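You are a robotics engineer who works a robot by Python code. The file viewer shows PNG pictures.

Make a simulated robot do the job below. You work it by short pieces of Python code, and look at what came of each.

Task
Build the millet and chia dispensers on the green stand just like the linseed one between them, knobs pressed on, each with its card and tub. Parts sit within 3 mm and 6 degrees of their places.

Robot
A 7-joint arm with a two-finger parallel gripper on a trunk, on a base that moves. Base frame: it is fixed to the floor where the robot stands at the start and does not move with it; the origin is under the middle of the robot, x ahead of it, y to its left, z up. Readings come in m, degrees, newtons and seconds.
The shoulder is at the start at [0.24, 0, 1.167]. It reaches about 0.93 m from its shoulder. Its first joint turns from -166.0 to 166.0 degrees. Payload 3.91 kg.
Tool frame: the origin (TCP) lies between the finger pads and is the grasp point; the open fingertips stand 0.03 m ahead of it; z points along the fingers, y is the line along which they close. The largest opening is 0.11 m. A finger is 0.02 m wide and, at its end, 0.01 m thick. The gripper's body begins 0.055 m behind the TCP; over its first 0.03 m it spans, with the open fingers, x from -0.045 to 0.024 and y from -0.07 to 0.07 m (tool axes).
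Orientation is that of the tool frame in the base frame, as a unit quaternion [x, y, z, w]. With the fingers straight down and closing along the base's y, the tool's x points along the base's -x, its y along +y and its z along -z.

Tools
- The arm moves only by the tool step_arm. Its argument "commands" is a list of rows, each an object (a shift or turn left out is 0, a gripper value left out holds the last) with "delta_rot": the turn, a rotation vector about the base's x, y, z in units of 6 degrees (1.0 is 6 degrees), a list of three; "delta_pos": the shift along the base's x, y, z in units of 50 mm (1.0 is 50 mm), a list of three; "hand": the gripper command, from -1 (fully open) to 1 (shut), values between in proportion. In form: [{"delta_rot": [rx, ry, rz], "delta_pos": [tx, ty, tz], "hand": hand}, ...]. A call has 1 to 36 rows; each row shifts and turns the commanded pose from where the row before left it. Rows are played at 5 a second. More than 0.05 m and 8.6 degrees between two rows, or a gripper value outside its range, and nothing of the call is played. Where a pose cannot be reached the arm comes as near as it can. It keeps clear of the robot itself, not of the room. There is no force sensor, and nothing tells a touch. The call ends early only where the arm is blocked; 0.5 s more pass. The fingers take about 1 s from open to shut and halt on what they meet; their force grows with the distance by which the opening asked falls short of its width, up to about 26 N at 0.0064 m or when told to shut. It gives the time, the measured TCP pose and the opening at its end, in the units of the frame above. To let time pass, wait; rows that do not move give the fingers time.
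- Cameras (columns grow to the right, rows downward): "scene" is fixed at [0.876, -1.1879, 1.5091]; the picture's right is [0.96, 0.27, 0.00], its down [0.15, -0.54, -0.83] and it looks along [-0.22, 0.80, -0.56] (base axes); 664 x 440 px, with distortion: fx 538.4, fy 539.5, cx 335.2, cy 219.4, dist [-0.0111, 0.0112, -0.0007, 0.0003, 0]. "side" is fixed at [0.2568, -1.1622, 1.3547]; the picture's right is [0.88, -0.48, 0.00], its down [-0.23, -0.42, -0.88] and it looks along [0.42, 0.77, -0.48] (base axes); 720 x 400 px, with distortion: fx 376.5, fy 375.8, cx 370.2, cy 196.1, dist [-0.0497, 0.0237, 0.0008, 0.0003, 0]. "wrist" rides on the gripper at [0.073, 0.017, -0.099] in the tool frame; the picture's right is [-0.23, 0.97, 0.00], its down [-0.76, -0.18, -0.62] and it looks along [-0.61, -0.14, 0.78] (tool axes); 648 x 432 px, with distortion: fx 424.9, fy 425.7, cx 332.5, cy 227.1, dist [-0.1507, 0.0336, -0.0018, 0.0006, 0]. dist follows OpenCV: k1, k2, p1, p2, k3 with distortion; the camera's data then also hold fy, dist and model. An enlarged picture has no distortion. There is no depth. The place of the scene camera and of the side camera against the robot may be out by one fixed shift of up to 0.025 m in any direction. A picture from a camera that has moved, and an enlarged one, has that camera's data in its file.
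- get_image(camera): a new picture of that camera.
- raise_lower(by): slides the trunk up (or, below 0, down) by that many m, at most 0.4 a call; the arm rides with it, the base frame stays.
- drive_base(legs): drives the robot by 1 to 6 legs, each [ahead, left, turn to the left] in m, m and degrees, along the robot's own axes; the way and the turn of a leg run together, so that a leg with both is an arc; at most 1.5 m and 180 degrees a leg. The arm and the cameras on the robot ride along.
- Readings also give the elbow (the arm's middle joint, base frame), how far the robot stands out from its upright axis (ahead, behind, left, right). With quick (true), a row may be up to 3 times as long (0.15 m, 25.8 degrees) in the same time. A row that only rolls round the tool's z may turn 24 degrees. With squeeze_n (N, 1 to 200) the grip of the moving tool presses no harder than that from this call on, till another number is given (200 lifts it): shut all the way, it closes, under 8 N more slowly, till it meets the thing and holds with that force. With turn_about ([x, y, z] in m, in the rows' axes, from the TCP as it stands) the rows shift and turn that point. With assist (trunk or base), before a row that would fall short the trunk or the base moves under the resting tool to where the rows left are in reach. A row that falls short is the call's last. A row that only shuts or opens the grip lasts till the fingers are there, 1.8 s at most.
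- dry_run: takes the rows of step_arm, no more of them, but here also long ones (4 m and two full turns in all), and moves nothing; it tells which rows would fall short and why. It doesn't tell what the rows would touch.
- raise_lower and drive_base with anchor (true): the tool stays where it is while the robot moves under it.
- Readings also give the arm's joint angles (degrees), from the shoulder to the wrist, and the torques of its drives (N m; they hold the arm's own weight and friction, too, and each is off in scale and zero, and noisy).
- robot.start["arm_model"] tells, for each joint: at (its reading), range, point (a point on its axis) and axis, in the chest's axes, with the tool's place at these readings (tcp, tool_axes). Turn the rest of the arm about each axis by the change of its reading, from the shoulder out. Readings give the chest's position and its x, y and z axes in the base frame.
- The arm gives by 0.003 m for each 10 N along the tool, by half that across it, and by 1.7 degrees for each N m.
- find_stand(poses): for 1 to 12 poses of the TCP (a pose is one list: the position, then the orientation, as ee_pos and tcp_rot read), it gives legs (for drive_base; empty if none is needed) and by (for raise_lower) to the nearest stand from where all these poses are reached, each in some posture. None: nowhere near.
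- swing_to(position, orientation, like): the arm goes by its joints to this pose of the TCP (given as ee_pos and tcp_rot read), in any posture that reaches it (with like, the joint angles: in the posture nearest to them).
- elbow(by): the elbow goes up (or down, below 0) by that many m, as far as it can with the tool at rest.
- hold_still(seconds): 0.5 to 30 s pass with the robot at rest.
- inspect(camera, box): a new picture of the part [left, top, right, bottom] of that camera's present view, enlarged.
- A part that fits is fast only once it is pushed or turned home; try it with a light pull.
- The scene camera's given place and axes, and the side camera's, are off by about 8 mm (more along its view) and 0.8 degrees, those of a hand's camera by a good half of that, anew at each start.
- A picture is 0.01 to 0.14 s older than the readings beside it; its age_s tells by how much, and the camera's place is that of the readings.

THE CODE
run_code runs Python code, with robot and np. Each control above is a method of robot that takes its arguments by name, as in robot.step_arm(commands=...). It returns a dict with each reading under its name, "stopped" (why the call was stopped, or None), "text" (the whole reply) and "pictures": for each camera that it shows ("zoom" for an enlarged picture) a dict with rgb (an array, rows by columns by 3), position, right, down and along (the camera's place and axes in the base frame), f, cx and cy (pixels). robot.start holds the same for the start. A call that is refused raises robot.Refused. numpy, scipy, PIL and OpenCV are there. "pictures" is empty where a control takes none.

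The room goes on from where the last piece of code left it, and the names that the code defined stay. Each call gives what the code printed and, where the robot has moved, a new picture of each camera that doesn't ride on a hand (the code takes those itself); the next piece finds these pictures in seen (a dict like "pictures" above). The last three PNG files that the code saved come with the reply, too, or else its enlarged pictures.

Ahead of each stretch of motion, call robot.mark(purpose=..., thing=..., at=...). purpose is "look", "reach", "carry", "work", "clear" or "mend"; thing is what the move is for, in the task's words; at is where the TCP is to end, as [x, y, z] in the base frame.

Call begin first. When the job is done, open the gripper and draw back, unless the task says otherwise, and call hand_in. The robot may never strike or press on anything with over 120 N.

Request:
begin()

```text
The code runs in /workdir/runs/start0.
t: 0.0
ee_pos: [0.6272, 0.1521, 1.1957]
tcp_rot: [0.0, 1.0, 0.001, -0.001]
grip_width: 0.1098
joint angles: [-75.9, 100.0, 61.1, 108.6, 69.8, 113.4, 140.4]
joint torques: [-0.2, 15.8, -7.52, -2.69, 0.08, 0.06, 0.13]
elbow: [0.3571, 0.3321, 1.2456]
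trunk travel left (down, up): [-0.682, 0.0]
robot x, y, heading: [-0.0002, -0.0018, -0.1]
stands out: [0.679, 0.34, 0.4, 0.34]
chest position: [0.1409, -0.001, 1.1657]
chest axes: [[1.0, 0.0, 0.0], [0.0, 1.0, 0.0], [0.0, 0.0, 1.0]]
at 0 s; pictures: scene, side
```

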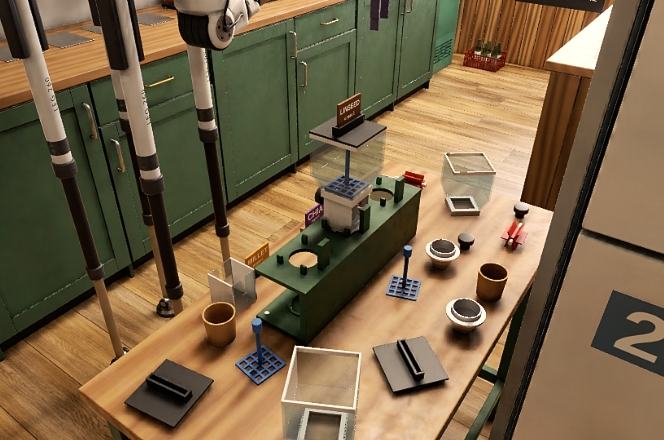

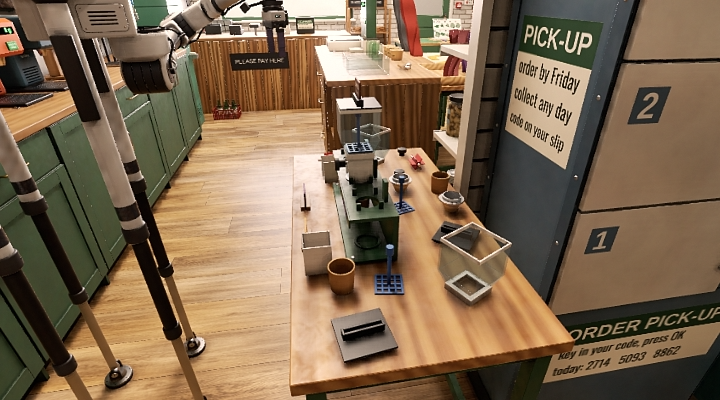

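```python
import json
print({k:v for k,v in robot.start.items() if k not in('pictures',)})
from PIL import Image
def save(p,name):
    Image.fromarray(p['rgb']).save(name)
r=robot.inspect(camera='scene',box=[230,80,450,260]);save(r['pictures']['zoom'],'a.png');print(r['text'])
r=robot.inspect(camera='side',box=[280,85,450,270]);save(r['pictures']['zoom'],'b.png')
r=robot.get_image(camera='wrist');save(r['pictures']['wrist'],'c.png')
print({k:v for k,v in r['pictures']['wrist'].items() if k!='rgb'})
```

```text
{'stopped': None, 'text': 't: 0.0\nee_pos: [0.6272, 0.1521, 1.1957]\ntcp_rot: [0.0, 1.0, 0.001, -0.001]\ngrip_width: 0.1098\njoint angles: [-75.9, 100.0, 61.1, 108.6, 69.8, 113.4, 140.4]\njoint torques: [-0.2, 15.8, -7.52, -2.69, 0.08, 0.06, 0.13]\nelbow: [0.3571, 0.3321, 1.2456]\ntrunk travel left (down, up): [-0.682, 0.0]\nrobot x, y, heading: [-0.0002, -0.0018, -0.1]\nstands out: [0.679, 0.34, 0.4, 0.34]\nchest position: [0.1409, -0.001, 1.1657]\nchest axes: [[1.0, 0.0, 0.0], [0.0, 1.0, 0.0], [0.0, 0.0, 1.0]]', 't': 0.0, 'ee_pos': [0.6272, 0.1521, 1.1957], 'tcp_rot': [0.0, 1.0, 0.001, -0.001], 'grip_width': 0.1098, 'joint angles': [-75.9, 100.0, 61.1, 108.6, 69.8, 113.4, 140.4], 'joint torques': [-0.2, 15.8, -7.52, -2.69, 0.08, 0.06, 0.13], 'elbow': [0.3571, 0.3321, 1.2456], 'trunk travel left (down, up)': [-0.682, 0.0], 'robot x, y, heading': [-0.0002, -0.0018, -0.1], 'stands out': [0.679, 0.34, 0.4, 0.34], 'chest position': [0.1409, -0.001, 1.1657], 'chest axes': [[1.0, 0.0, 0.0], [0.0, 1.0, 0.0], [0.0, 0.0, 1.0]], 'arm_model': {'at': [-75.89, 100.04, 61.11, 108.58, 69.77, 113.35, 140.45], 'range': [[-164.0, 164.0], [-66.0, 124.0], [-147.0, 147.0], [2.0, 147.0], [-164.0, 164.0], [-115.0, 115.0], [-172.0, 172.0]], 'point': [[0.1, 0.0, 0.1], [0.1, 0.0, 0.0], [0.1259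, 0.1031, 0.0188], [0.2157, 0.3334, 0.0796], [0.3147, 0.2947, 0.1363], [0.4882, 0.1517, 0.2331], [0.4881, 0.1517, 0.1631]], 'axis': [[0.0, 0.0, -1.0], [0.9698, -0.2439, 0.0], [0.2401, 0.955, 0.1744], [0.5058, 0.0302, -0.8621], [0.7089, -0.5841, 0.3954], [0.6362, 0.7716, -0.0007], [-0.0013, 0.0001, -1.0]], 'slides': [False, False, False, False, False, False, False], 'tcp': [0.4879, 0.1517, 0.0281], 'tool_axes': [[-1.0, -0.0008, 0.0013], [-0.0008, 1.0, 0.0001], [-0.0013, 0.0001, -1.0]]}}
2.45 times; it has an f, cx and cy of its own
{'position': array([0.5551, 0.1697, 1.295 ]), 'right': array([ 2.259e-01,  9.741e-01, -3.000e-04]), 'down': array([ 0.7627, -0.1768,  0.6221]), 'along': array([ 0.606 , -0.1407, -0.783 ]), 'f': 424.9, 'cx': 332.5, 'cy': 227.1, 'fy': 425.7, 'dist': array([-0.1507,  0.0336, -0.0018,  0.0006,  0.    ]), 'model': 'radial', 'age_s': 0.026}
at 0 s; pictures: a.png, b.png, c.png
```

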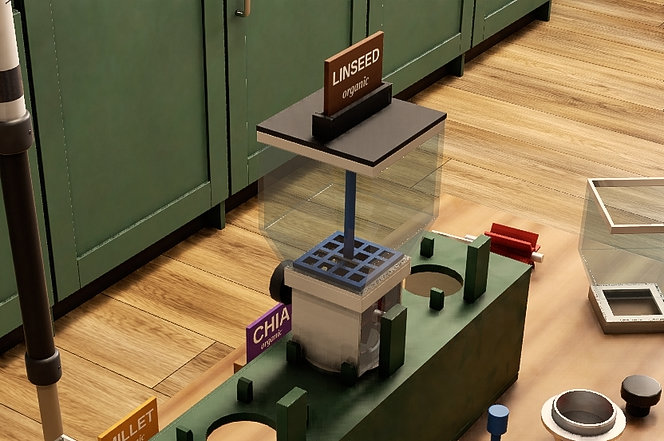

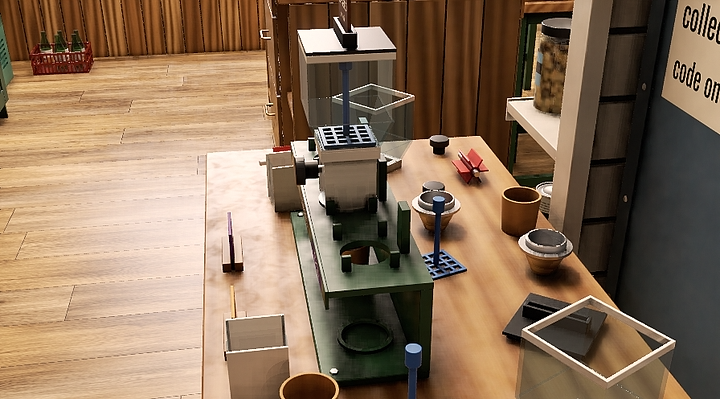

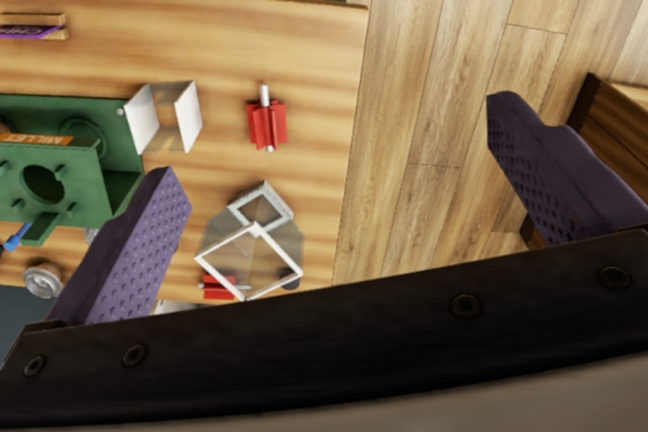

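```python
r=robot.inspect(camera='scene',box=[290,150,400,250]);save(r['pictures']['zoom'],'a.png');print(r['text'])
r=robot.inspect(camera='side',box=[310,130,410,210]);save(r['pictures']['zoom'],'b.png');print(r['text'])
r=robot.inspect(camera='scene',box=[190,190,370,350]);save(r['pictures']['zoom'],'c.png')
print({k:v for k,v in r['pictures']['zoom'].items() if k!='rgb'})
```

```text
4.41 times; it has an f, cx and cy of its own
4.96 times; it has an f, cx and cy of its own
{'position': array([ 0.876 , -1.1879,  1.5091]), 'right': array([0.9638, 0.2668, 0.    ]), 'down': array([ 0.1503, -0.5427, -0.8263]), 'along': array([-0.2205,  0.7964, -0.5632]), 'f': 1482.6, 'cx': 484.3, 'cy': 80.7, 'age_s': 0.04}
at 0 s; pictures: a.png, b.png, c.png
```

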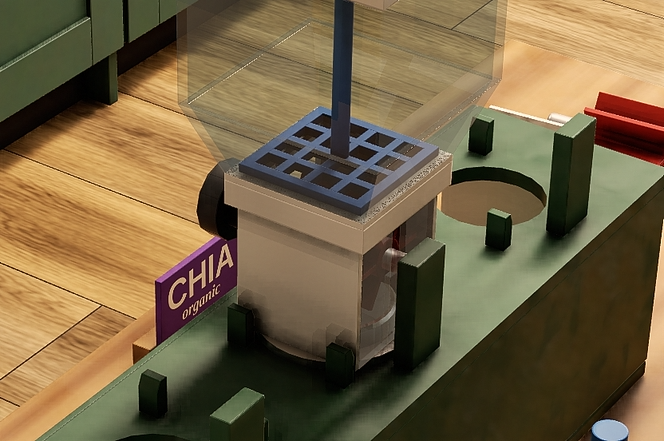

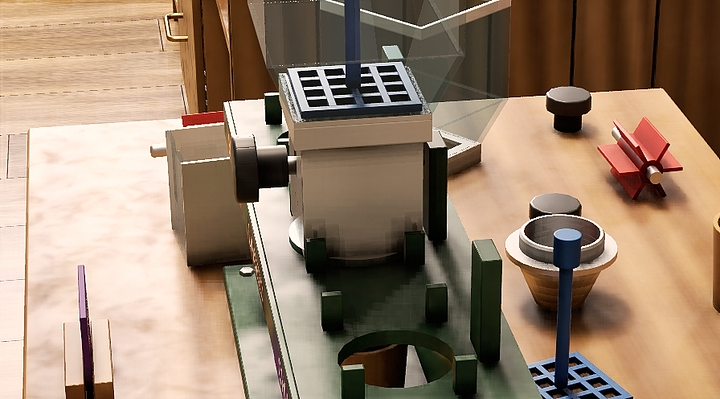

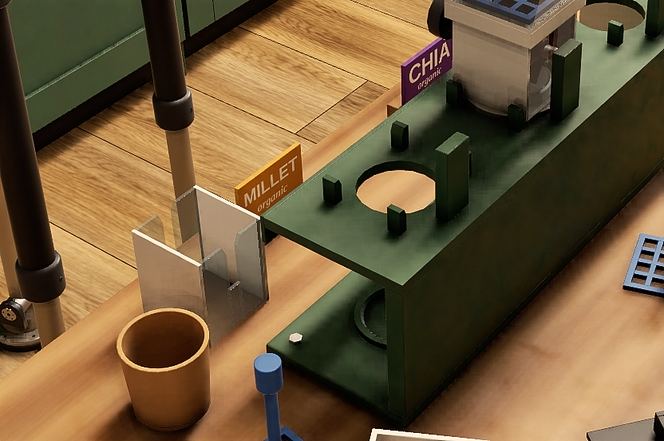

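```python
r=robot.inspect(camera='scene',box=[390,140,550,260]);save(r['pictures']['zoom'],'a.png');print(r['text'])
r=robot.inspect(camera='scene',box=[370,230,530,350]);save(r['pictures']['zoom'],'b.png');print(r['text'])
r=robot.inspect(camera='wrist',box=[0,0,330,220]);save(r['pictures']['zoom'],'c.png')
print({k:v for k,v in r['pictures']['zoom'].items() if k!='rgb'})
```

```text
3.68 times; it has an f, cx and cy of its own
3.67 times; it has an f, cx and cy of its own
{'position': array([0.5551, 0.1697, 1.295 ]), 'right': array([ 2.259e-01,  9.741e-01, -3.000e-04]), 'down': array([ 0.7627, -0.1768,  0.6221]), 'along': array([ 0.606 , -0.1407, -0.783 ]), 'f': 724.3, 'cx': 652.2, 'cy': 445.3, 'age_s': 0.026}
at 0 s; pictures: a.png, b.png, c.png
```

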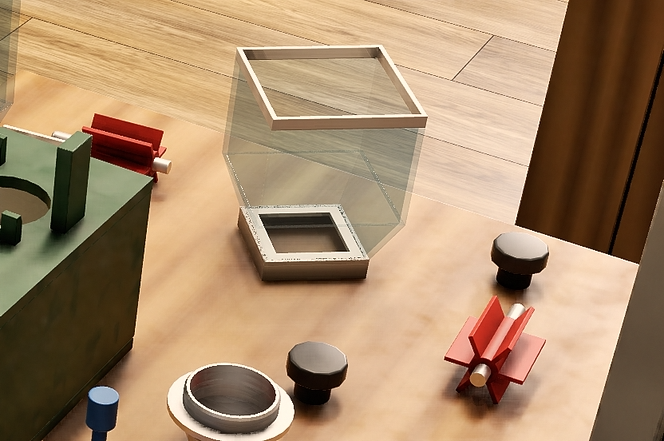

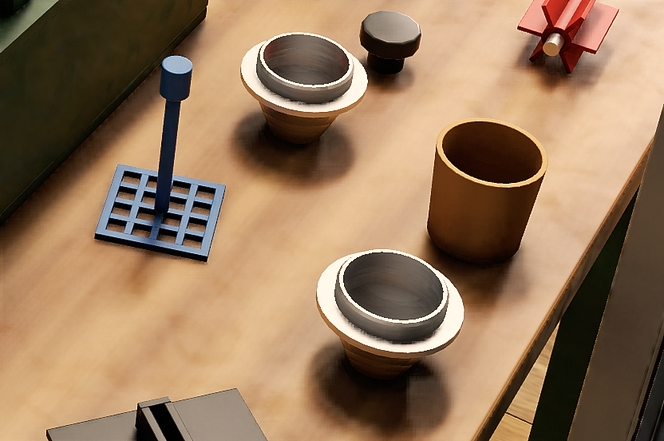

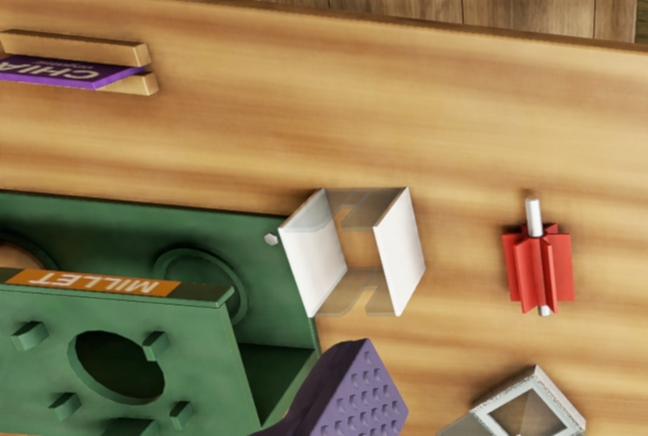

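```python
import cv2
from scipy.spatial.transform import Rotation as Rot
from scipy.optimize import least_squares
np.set_printoptions(precision=4,suppress=True)
def ray(p,u,v):
    fx=p['f'];fy=p.get('fy',fx)
    if 'dist' in p and p['dist'] is not None:
        K=np.array([[fx,0,p['cx']],[0,fy,p['cy']],[0,0,1.]])
        xy=cv2.undistortPointsIter(np.array([[[u,v]]],float),K,np.array(p['dist'],float),None,None,(3,100,1e-10))[0,0]
    else: xy=np.array([(u-p['cx'])/fx,(v-p['cy'])/fy])
    d=xy[0]*np.array(p['right'])+xy[1]*np.array(p['down'])+np.array(p['along'])
    return np.array(p['position'],float),d/np.linalg.norm(d)
def proj(p,P):
    P=np.atleast_2d(np.array(P,float))-p['position']
    c=np.stack([P@p['right'],P@p['down'],P@p['along']],1)
    x=c[:,0]/c[:,2];y=c[:,1]/c[:,2]
    if 'dist' in p and p['dist'] is not None:
        k1,k2,p1,p2,k3=p['dist'];r2=x*x+y*y;f=1+k1*r2+k2*r2*r2+k3*r2**3
        x,y=x*f+2*p1*x*y+p2*(r2+2*x*x),y*f+p1*(r2+2*y*y)+2*p2*x*y
    return np.stack([p['f']*x+p['cx'],p.get('fy',p['f'])*y+p['cy']],1)
def onz(p,u,v,z):
    o,d=ray(p,u,v);return o+d*(z-o[2])/d[2]
def tri(obs):
    A=np.zeros((3,3));b=np.zeros(3);R=[]
    for p,u,v in obs:
        o,d=ray(p,u,v);M=np.eye(3)-np.outer(d,d);A+=M;b+=M@o;R.append((o,M))
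    X=np.linalg.solve(A,b);return X,[round(float(np.linalg.norm(M@(X-o))),4) for o,M in R]
S0=robot.start['pictures']['scene'];D0=robot.start['pictures']['side']
W0=robot.get_image(camera='wrist')['pictures']['wrist']
r=robot.inspect(camera='scene',box=[110,290,290,440]);save(r['pictures']['zoom'],'a.png');print(r['text'])
r=robot.inspect(camera='scene',box=[270,320,460,440]);save(r['pictures']['zoom'],'b.png');print(r['text'])
r=robot.inspect(camera='side',box=[285,190,525,375]);save(r['pictures']['zoom'],'c.png')
for n,P in [('scene',S0),('side',D0)]: print({k:v for k,v in P.items() if k!='rgb'})
```

```text
2.93 times; it has an f, cx and cy of its own
3.49 times; it has an f, cx and cy of its own
{'position': array([ 0.876 , -1.1879,  1.5091]), 'right': array([0.9638, 0.2668, 0.    ]), 'down': array([ 0.1503, -0.5427, -0.8263]), 'along': array([-0.2205,  0.7964, -0.5632]), 'f': 538.4, 'cx': 335.2, 'cy': 219.4, 'fy': 539.5, 'dist': array([-0.0111,  0.0112, -0.0007,  0.0003,  0.    ]), 'model': 'radial', 'age_s': 0.04}
{'position': array([ 0.2568, -1.1622,  1.3547]), 'right': array([ 0.876 , -0.4823,  0.    ]), 'down': array([-0.2315, -0.4204, -0.8773]), 'along': array([ 0.4231,  0.7685, -0.4799]), 'f': 376.5, 'cx': 370.2, 'cy': 196.1, 'fy': 375.8, 'dist': array([-0.0497,  0.0237,  0.0008,  0.0003,  0.    ]), 'model': 'radial', 'age_s': 0.044}
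at 0 s; pictures: a.png, b.png, c.png
```

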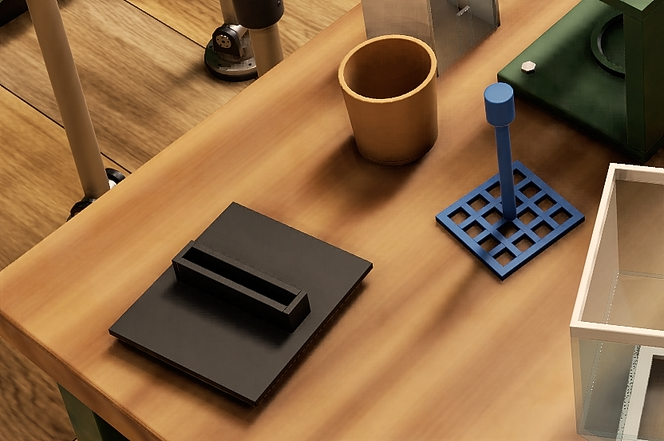

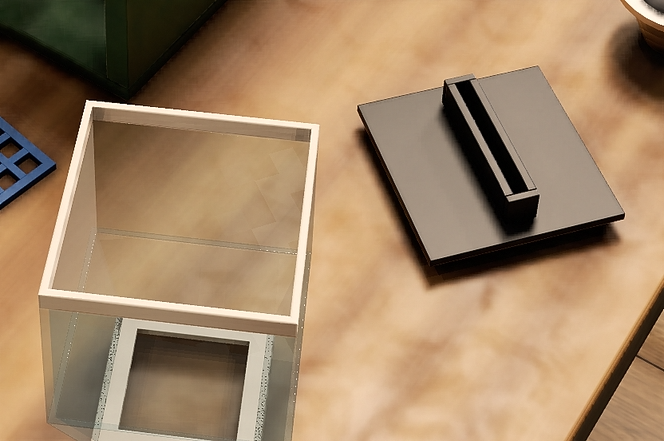

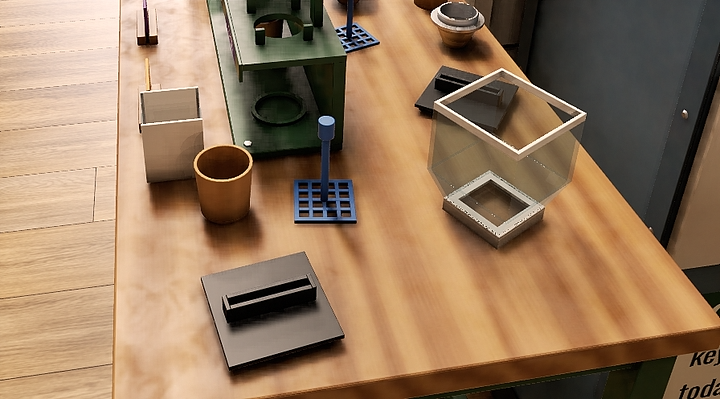

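```python
def Z(cam,box,name=None):
    r=robot.inspect(camera=cam,box=list(box));p=r['pictures']['zoom']
    if name: save(p,name)
    return p
zs1=Z('scene',[110,290,290,440]);zd1=Z('side',[285,190,525,375]);zs2=Z('scene',[270,320,460,440])
zs3=Z('scene',[190,190,370,350]);zd2=Z('side',[280,85,450,270]);zs4=Z('scene',[230,80,450,260])
for n,o in dict(screw=[(zs1,528,66),(zd1,247,143)],lidc1=[(zs1,234,203),(zd1,201,278)],lidc2=[(zs1,373,264),(zd1,304,251)],lidc3=[(zs1,254,401),(zd1,345,335)],lidc4=[(zs1,109,329),(zd1,229,367)],
  knobtop=[(zs1,499,91),(zd1,326,120)],tub=[(zs1,388,68),(zd1,223,163)],
  hop1=[(zs2,87,101),(zd1,434,101)],hop2=[(zs2,319,125),(zd1,502,69)],hop3=[(zs2,298,320),(zd1,587,113)],hop4=[(zs2,39,294),(zd1,519,152)],
  standtopFL=[(zs3,261,217),(zd2,329,294)],standtopBL=[(zs3,403,281),(zd2,433,280)],
  lidA=[(zs4,257,126),(zd2,301,53)],lidB=[(zs4,374,162),(zd2,397,49)],lidC=[(zs4,447,113),(zd2,379,28)]).items():
    print(n,*tri(o))
Z('scene',[290,80,400,153],'a.png');Z('side',[310,85,420,146],'b.png');Z('scene',[240,215,350,288],'c.png')
```

```text
screw [ 0.5603 -0.5234  0.8057] [0.001, 0.001]
lidc1 [ 0.4386 -0.6733  0.804 ] [0.0028, 0.0028]
lidc2 [ 0.5352 -0.6917  0.8054] [0.0021, 0.0021]
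lidc3 [ 0.517  -0.7891  0.8078] [0.0036, 0.0036]
lidc4 [ 0.4207 -0.7695  0.8061] [0.0033, 0.0033]
knobtop [ 0.5932 -0.632   0.8961] [0.0018, 0.0018]
tub [ 0.5015 -0.5899  0.8497] [0.002, 0.002]
hop1 [ 0.6774 -0.6878  0.9236] [0.0013, 0.0013]
hop2 [ 0.7723 -0.6753  0.9233] [0.0018, 0.0018]
hop3 [ 0.7866 -0.7707  0.9258] [0.0028, 0.0028]
hop4 [ 0.6918 -0.7841  0.9257] [0.002, 0.002]
standtopFL [ 0.5512 -0.5366  0.9167] [0.0023, 0.0023]
standtopBL [ 0.6553 -0.5701  0.9192] [0.001, 0.001]
lidA [ 0.6046 -0.3755  1.1126] [0.0025, 0.0025]
lidB [ 0.6995 -0.4171  1.1157] [0.0012, 0.0012]
lidC [ 0.7304 -0.3226  1.1137] [0.0017, 0.0017]
at 0 s; pictures: a.png, b.png, c.png
```

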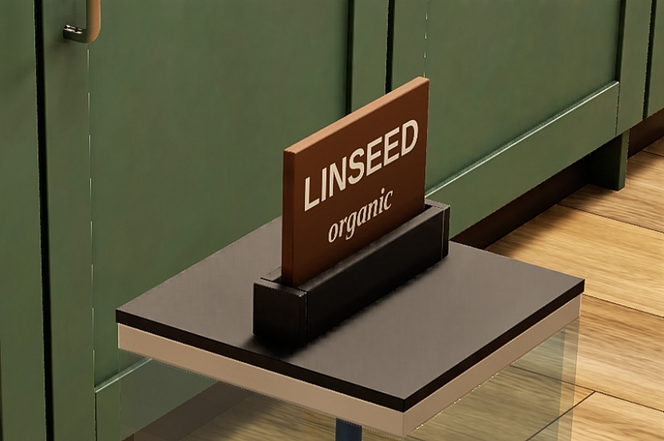

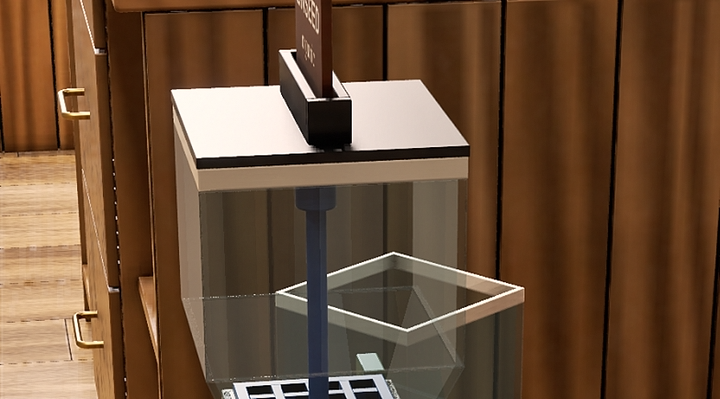

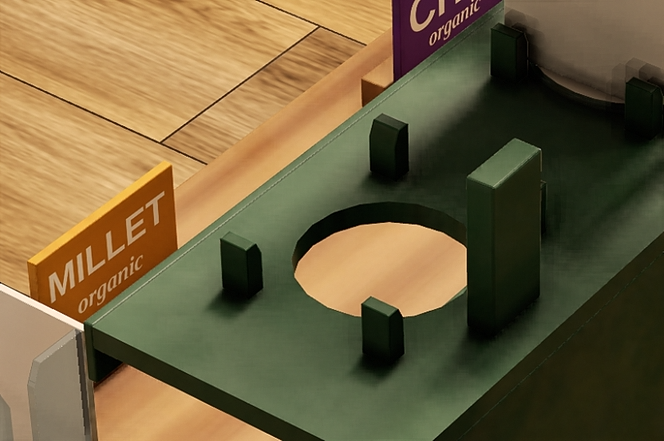

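```python
import time
SZ={'scene':(664,440),'side':(720,400),'wrist':(648,432)}
F0={'scene':538.4,'side':376.5,'wrist':424.9}
C0={'scene':(335.2,219.4),'side':(370.2,196.1),'wrist':(332.5,227.1)}
def mosaic(cam,box,k=6):
    W,H=SZ[cam];tw,th=int(W/k),int(H/k)
    l,t,r_,b=box
    f=F0[cam]*k;cx=(C0[cam][0]-l)*k;cy=(C0[cam][1]-t)*k
    ow,oh=int((r_-l)*k),int((b-t)*k)
    acc=np.zeros((oh,ow,3),np.float32);wt=np.zeros((oh,ow),np.float32)
    nx=max(1,int(np.ceil((r_-l-tw)/(tw*0.88)))+1);ny=max(1,int(np.ceil((b-t-th)/(th*0.88)))+1)
    for x in np.linspace(l,max(l,r_-tw),nx):
        for y in np.linspace(t,max(t,b-th),ny):
            x_=int(min(round(x),W-tw));y_=int(min(round(y),H-th))
            p=robot.inspect(camera=cam,box=[x_,y_,x_+tw,y_+th])['pictures']['zoom']
            s=f/p['f'];M=np.array([[s,0,cx-s*p['cx']],[0,s,cy-s*p['cy']]])
            h,w=p['rgb'].shape[:2]
            ww=np.minimum.outer(np.minimum(np.arange(h)+1,h-np.arange(h)),np.minimum(np.arange(w)+1,w-np.arange(w))).astype(np.float32)**2
            im=cv2.warpAffine(p['rgb'].astype(np.float32),M,(ow,oh),flags=cv2.INTER_CUBIC,borderMode=cv2.BORDER_REPLICATE);w2=cv2.warpAffine(ww,M,(ow,oh))
            acc+=im*w2[...,None];wt+=w2
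    rgb=np.clip(acc/np.maximum(wt,1e-6)[...,None],0,255).astype(np.uint8)
    return dict(rgb=rgb,f=f,cx=cx,cy=cy,position=p['position'],right=p['right'],down=p['down'],along=p['along'],cam=cam)
t0=time.time()
MS=mosaic('scene',(70,80,560,440));print(time.time()-t0)
MD=mosaic('side',(280,85,580,400));print(time.time()-t0)
Image.fromarray(MS['rgb']).resize((1470,1080),Image.LANCZOS).save('a.png')
Image.fromarray(MD['rgb']).resize((1200,1260),Image.LANCZOS).save('b.png')
print(MS['rgb'].shape,MD['rgb'].shape)
```

```text
58.435317516326904
85.27243876457214
(2160, 2940, 3) (1890, 1800, 3)
at 0 s; pictures: a.png, b.png
```

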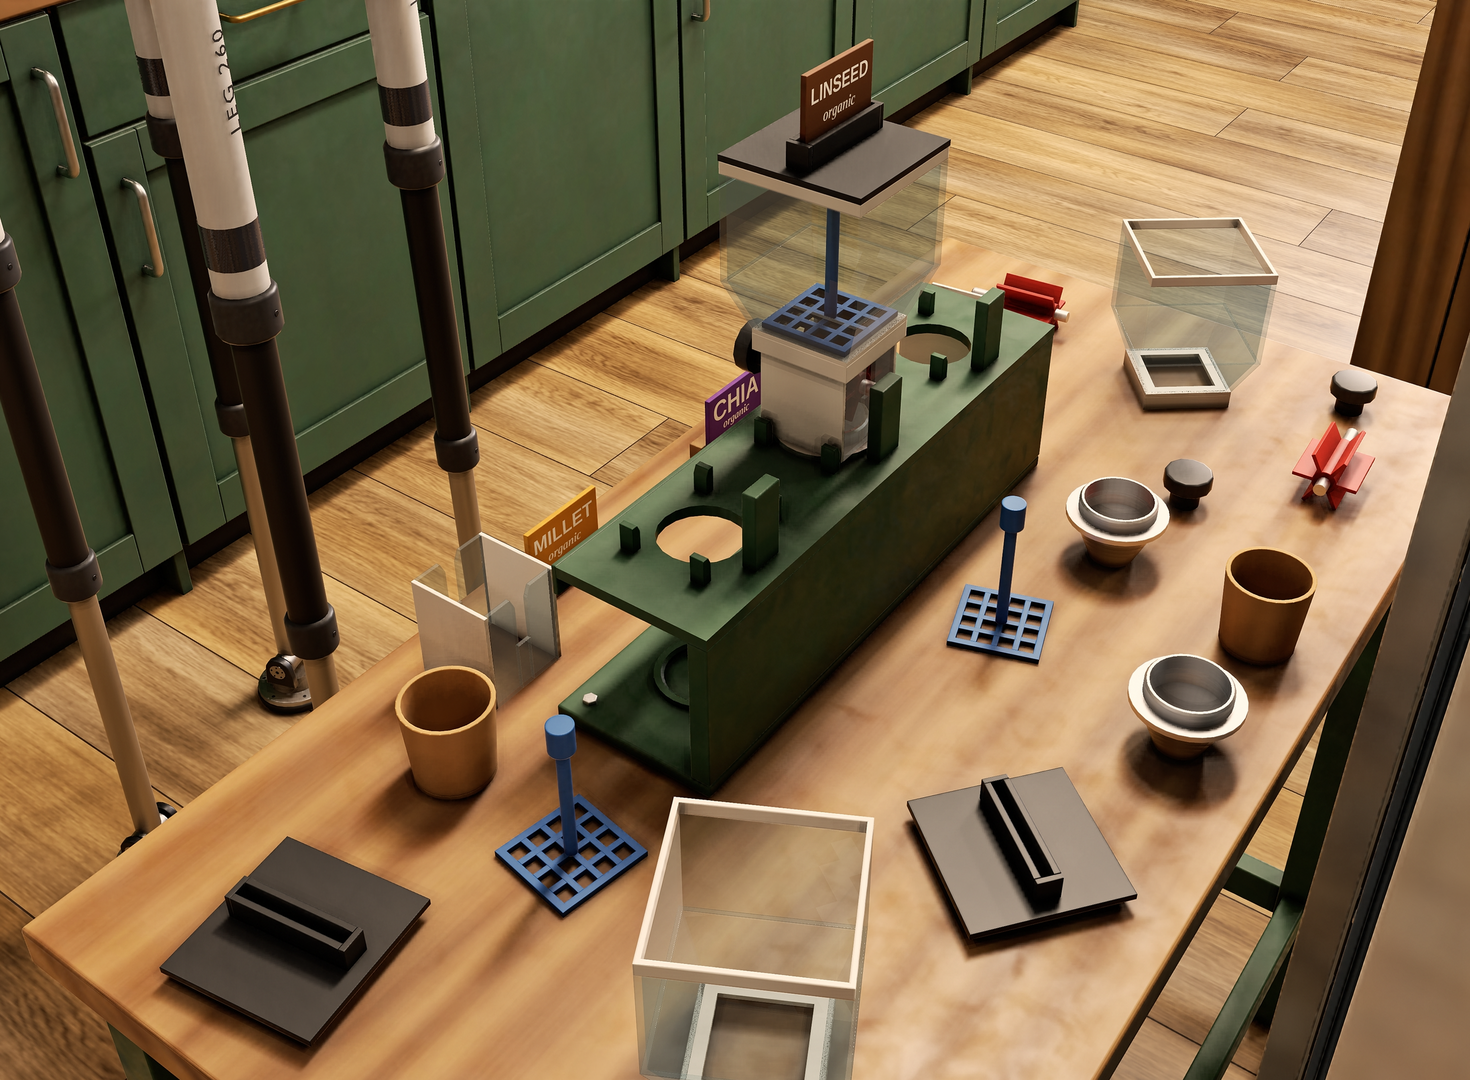

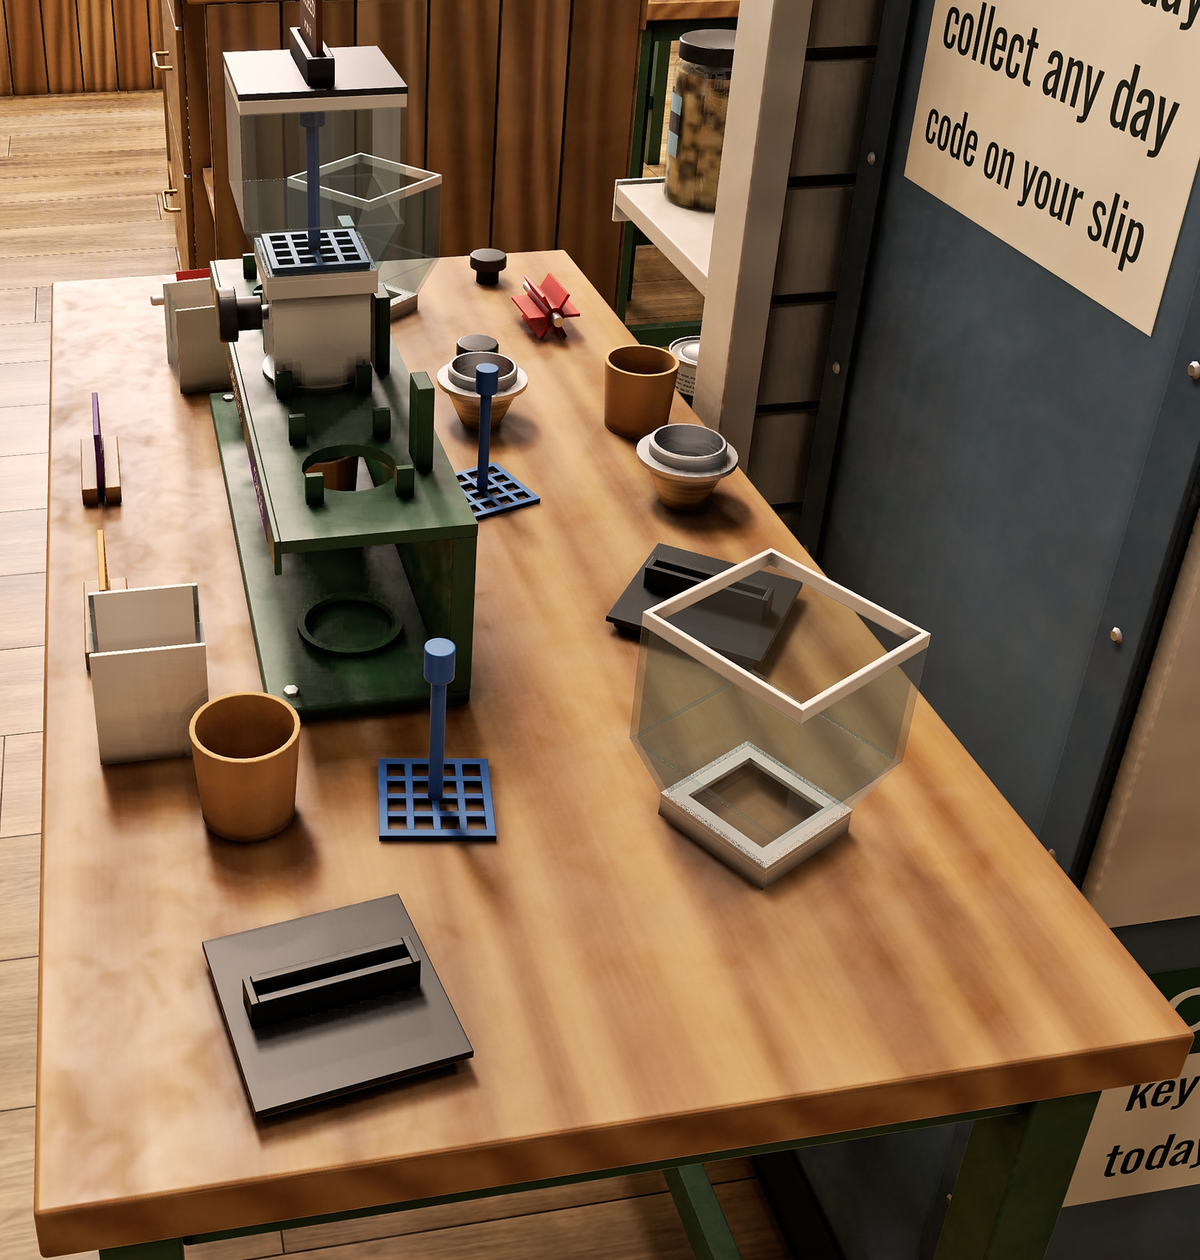

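```python
from PIL import ImageDraw
def crop(M,x0,y0,w,h,s=1,name='a.png',step=50,gamma=1.0,pts=None,lines=None):
    x0,y0=int(x0),int(y0)
    im=Image.fromarray(M['rgb']).crop((x0,y0,x0+w,y0+h)).resize((int(w*s),int(h*s)),Image.BICUBIC)
    if gamma!=1: im=Image.fromarray((255*(np.array(im)/255.)**gamma).astype(np.uint8))
    d=ImageDraw.Draw(im)
    T=lambda u,v:((u-x0+0.5)*s-0.5,(v-y0+0.5)*s-0.5)
    if step:
        for x in range((x0//step+1)*step,x0+w,step):
            X=T(x,0)[0];d.line([X,0,X,8],fill=(0,255,255));d.text((X+2,8),str(x),fill=(0,255,255))
        for y in range((y0//step+1)*step,y0+h,step):
            Y=T(0,y)[1];d.line([0,Y,8,Y],fill=(0,255,255));d.text((10,Y-5),str(y),fill=(0,255,255))
    if pts is not None:
        for u,v in proj(M,pts):
            X,Y=T(u,v);d.ellipse([X-2,Y-2,X+2,Y+2],outline=(255,0,255))
    if lines is not None:
        for L in lines:
            q=[T(u,v) for u,v in proj(M,L)];d.line(q,fill=(0,255,255),width=1)
    if name: im.save(name)
    return im
MW0=mosaic('wrist',(0,0,400,320),k=4)
crop(MW0,0,0,1600,1280,1,'a.png',100)
p=robot.inspect(camera='wrist',box=[0,0,648,432])['pictures']['zoom'];print({k:v for k,v in p.items() if k!='rgb'})
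Z('side',[230,0,340,70],'b.png')
```

```text
{'position': array([0.5551, 0.1697, 1.295 ]), 'right': array([ 0.2259,  0.9741, -0.0003]), 'down': array([ 0.7627, -0.1768,  0.6221]), 'along': array([ 0.606 , -0.1407, -0.783 ]), 'f': 371.6, 'cx': 334.6, 'cy': 228.4, 'age_s': 0.026}
at 0 s; pictures: a.png, b.png
```

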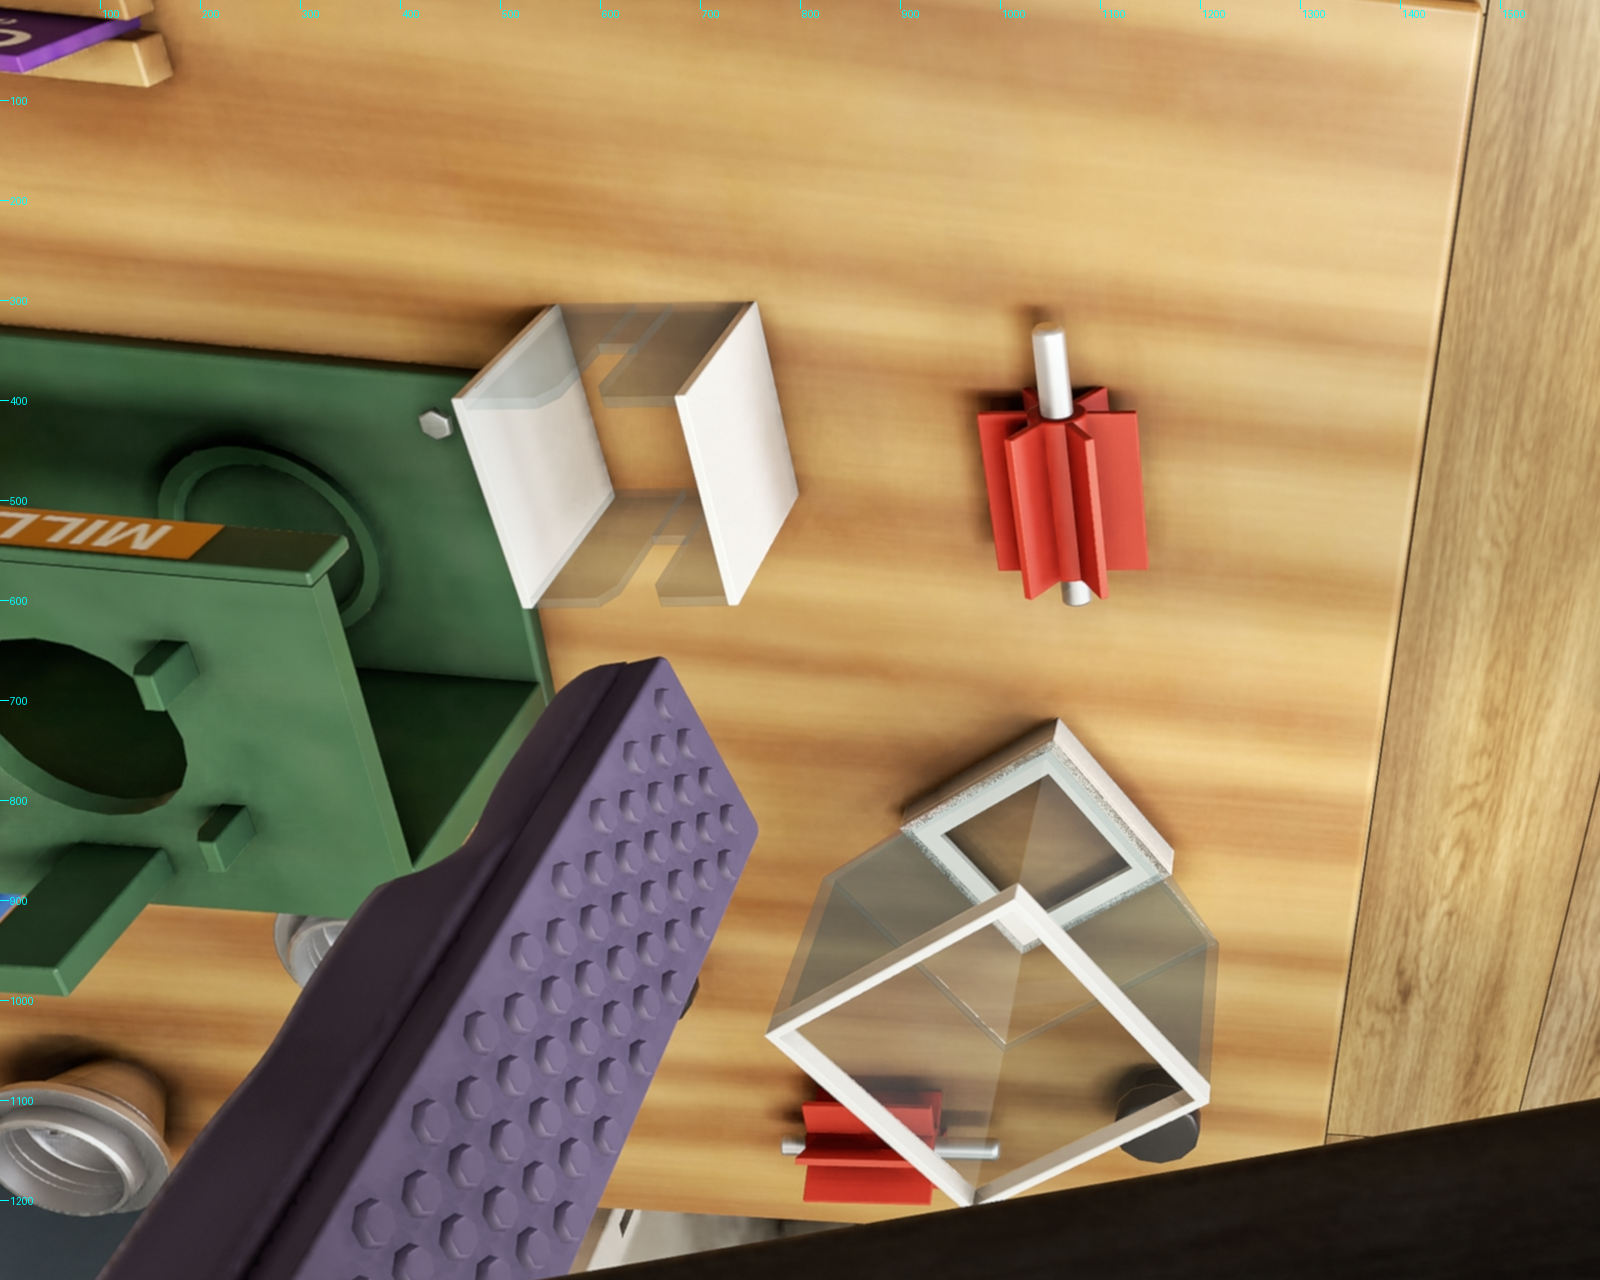

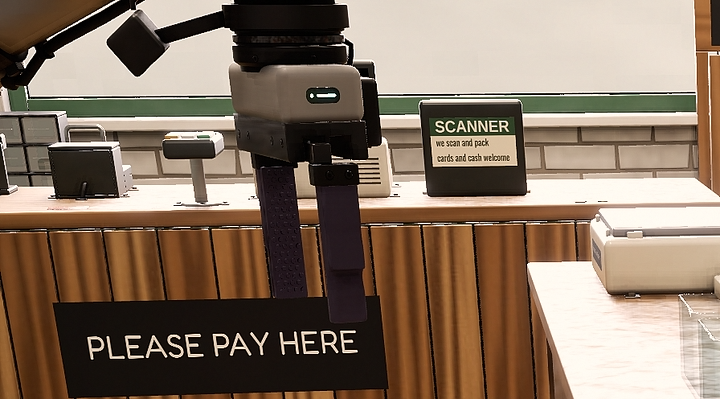

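```python
crop(MS,1080,840,700,560,2,'a.png',50,0.7);crop(MS,1650,500,520,460,2.5,'b.png',50,0.7);crop(MS,1400,540,460,440,3,'c.png',50,0.7)
```

```text
at 0 s; pictures: a.png, b.png, c.png
```

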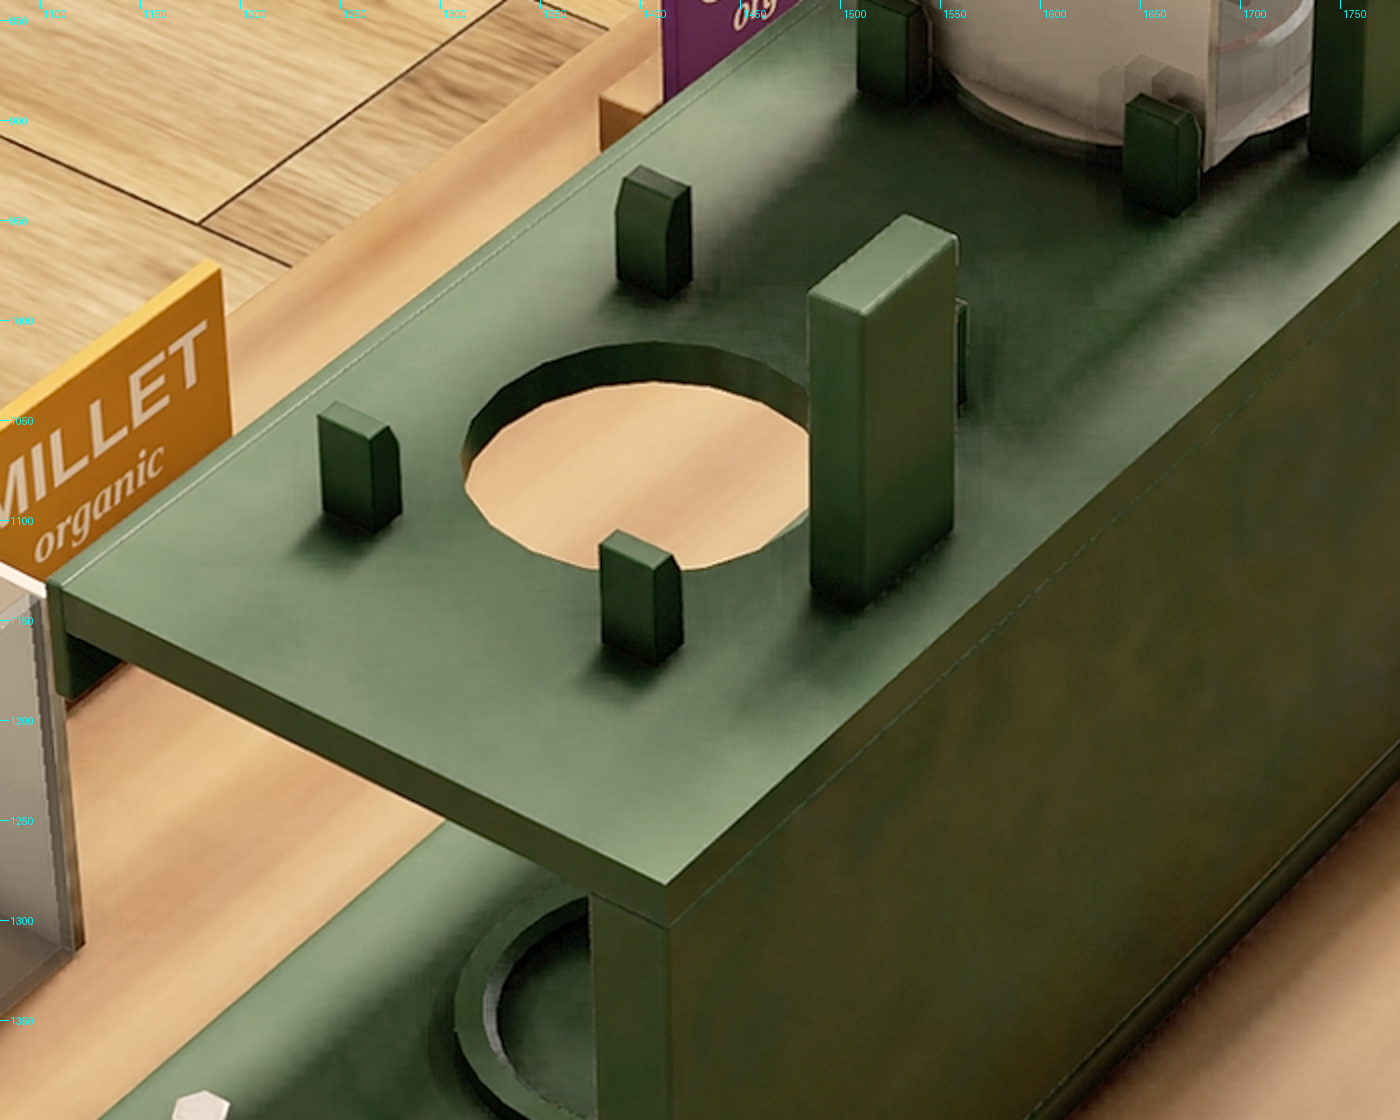

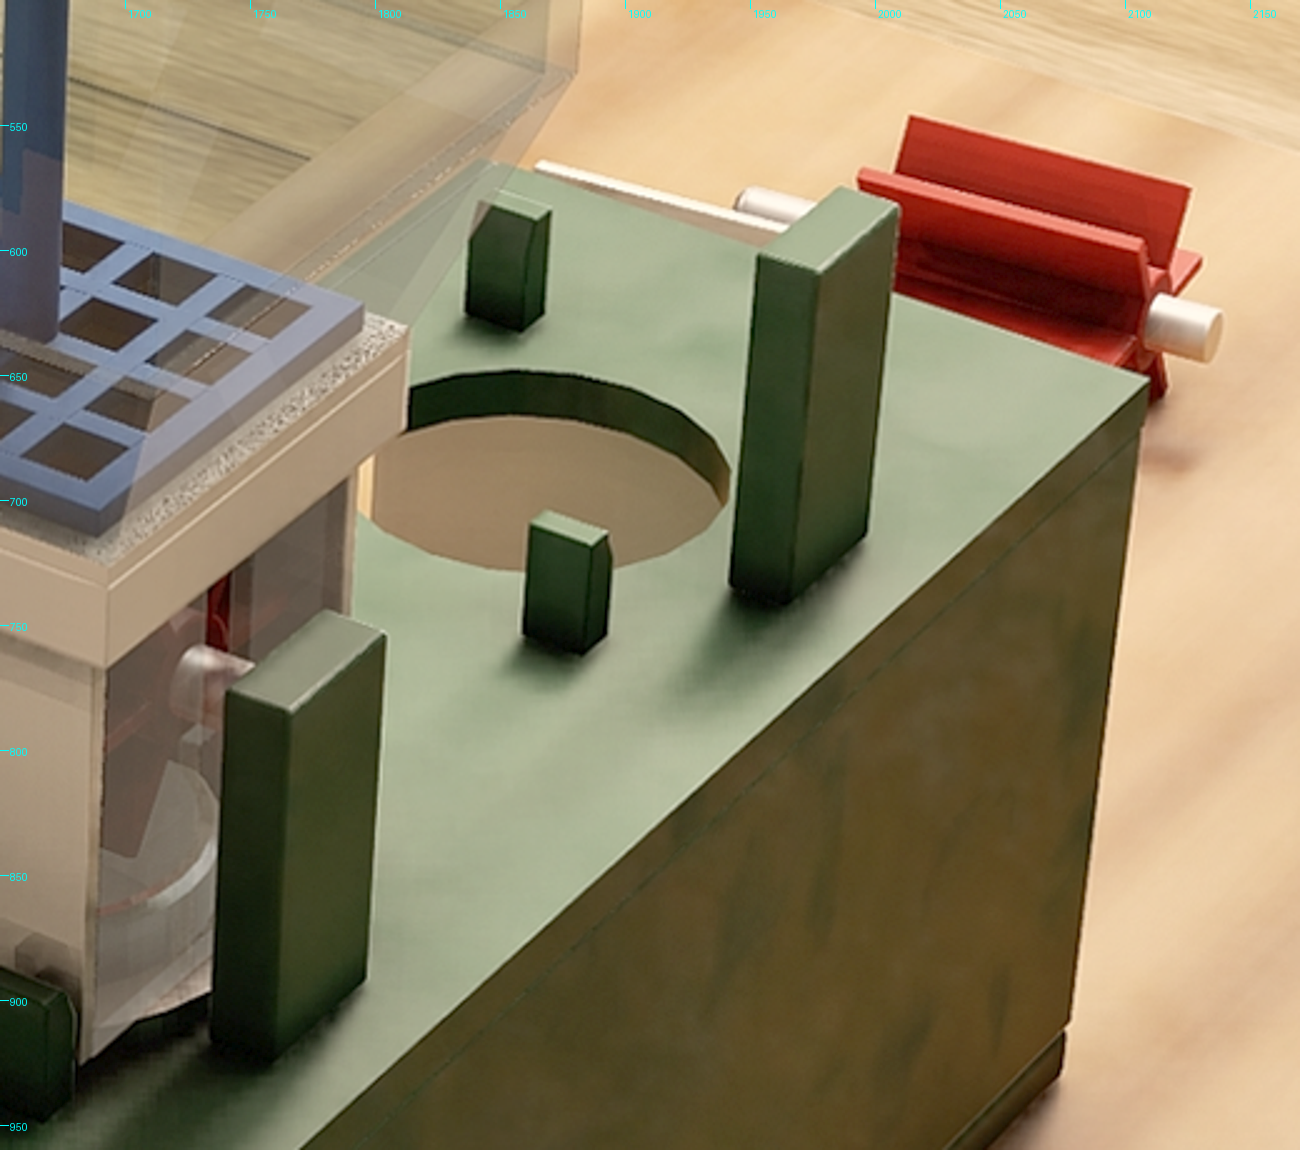

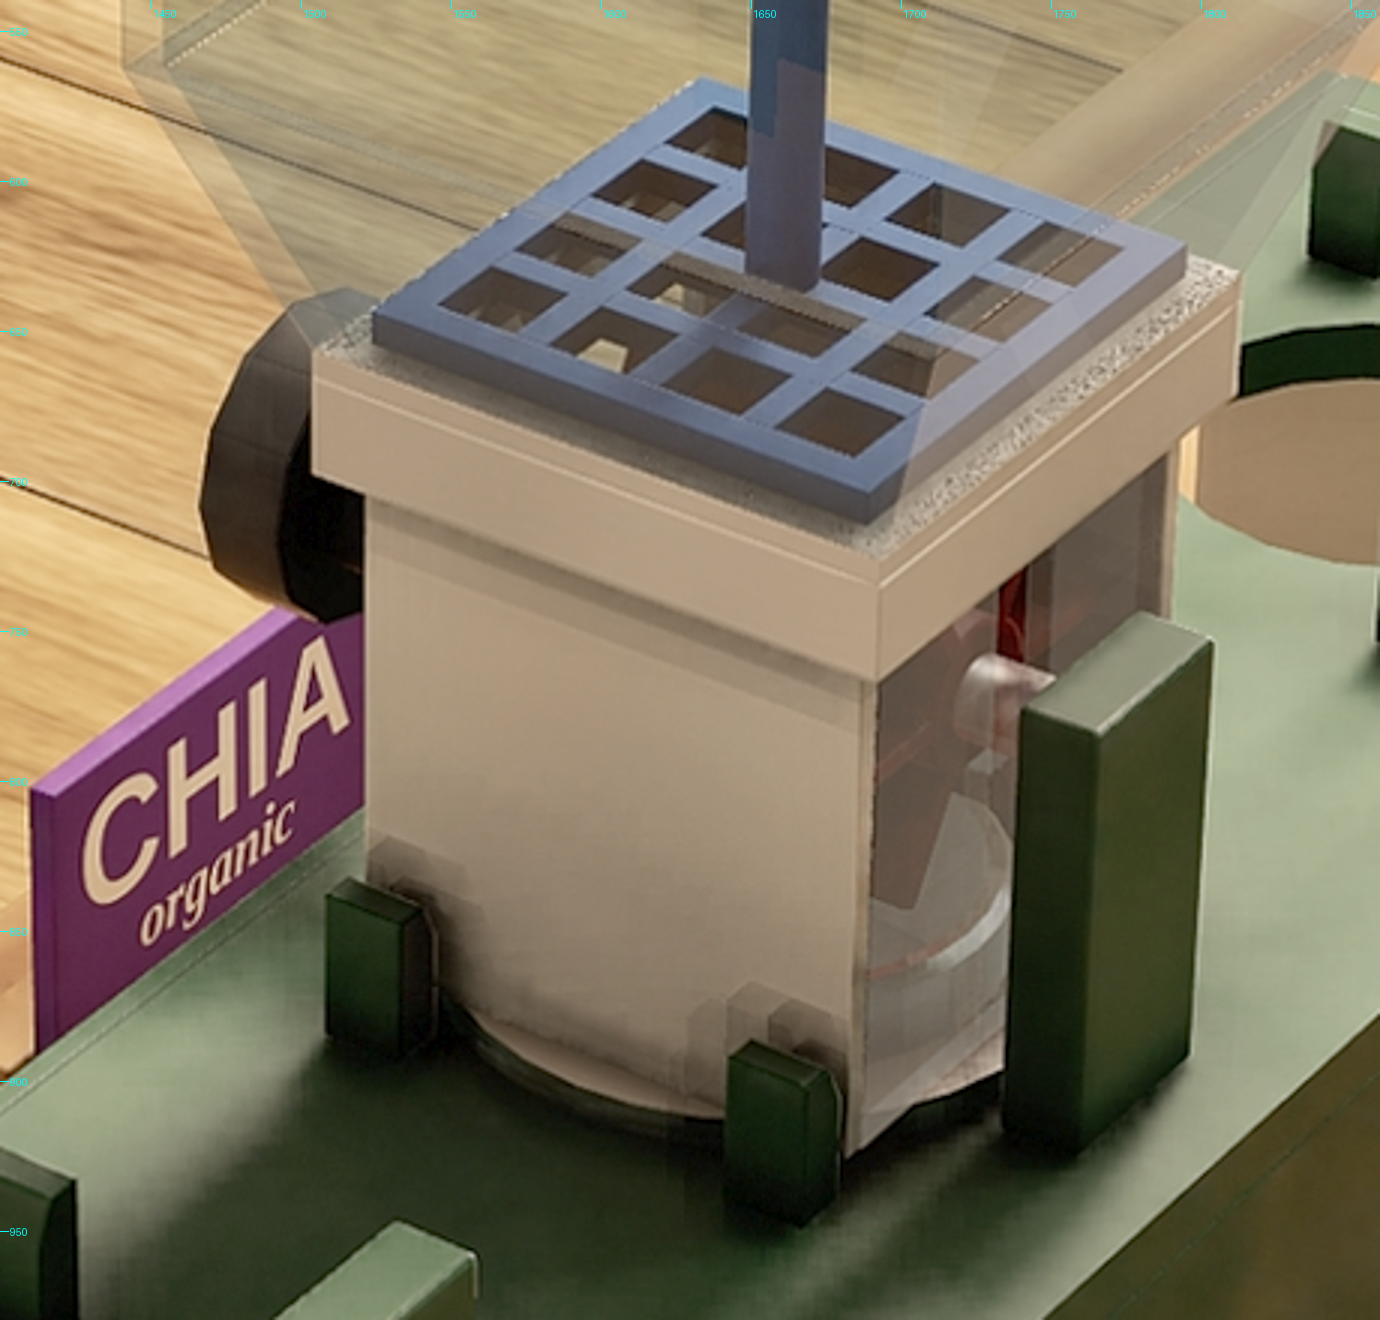

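```python
crop(MD,330,520,440,380,3,'a.png',50,0.7);crop(MD,200,300,460,360,3,'b.png',50,0.7);crop(MD,100,780,660,500,2,'c.png',50,0.7)
```

```text
at 0 s; pictures: a.png, b.png, c.png
```

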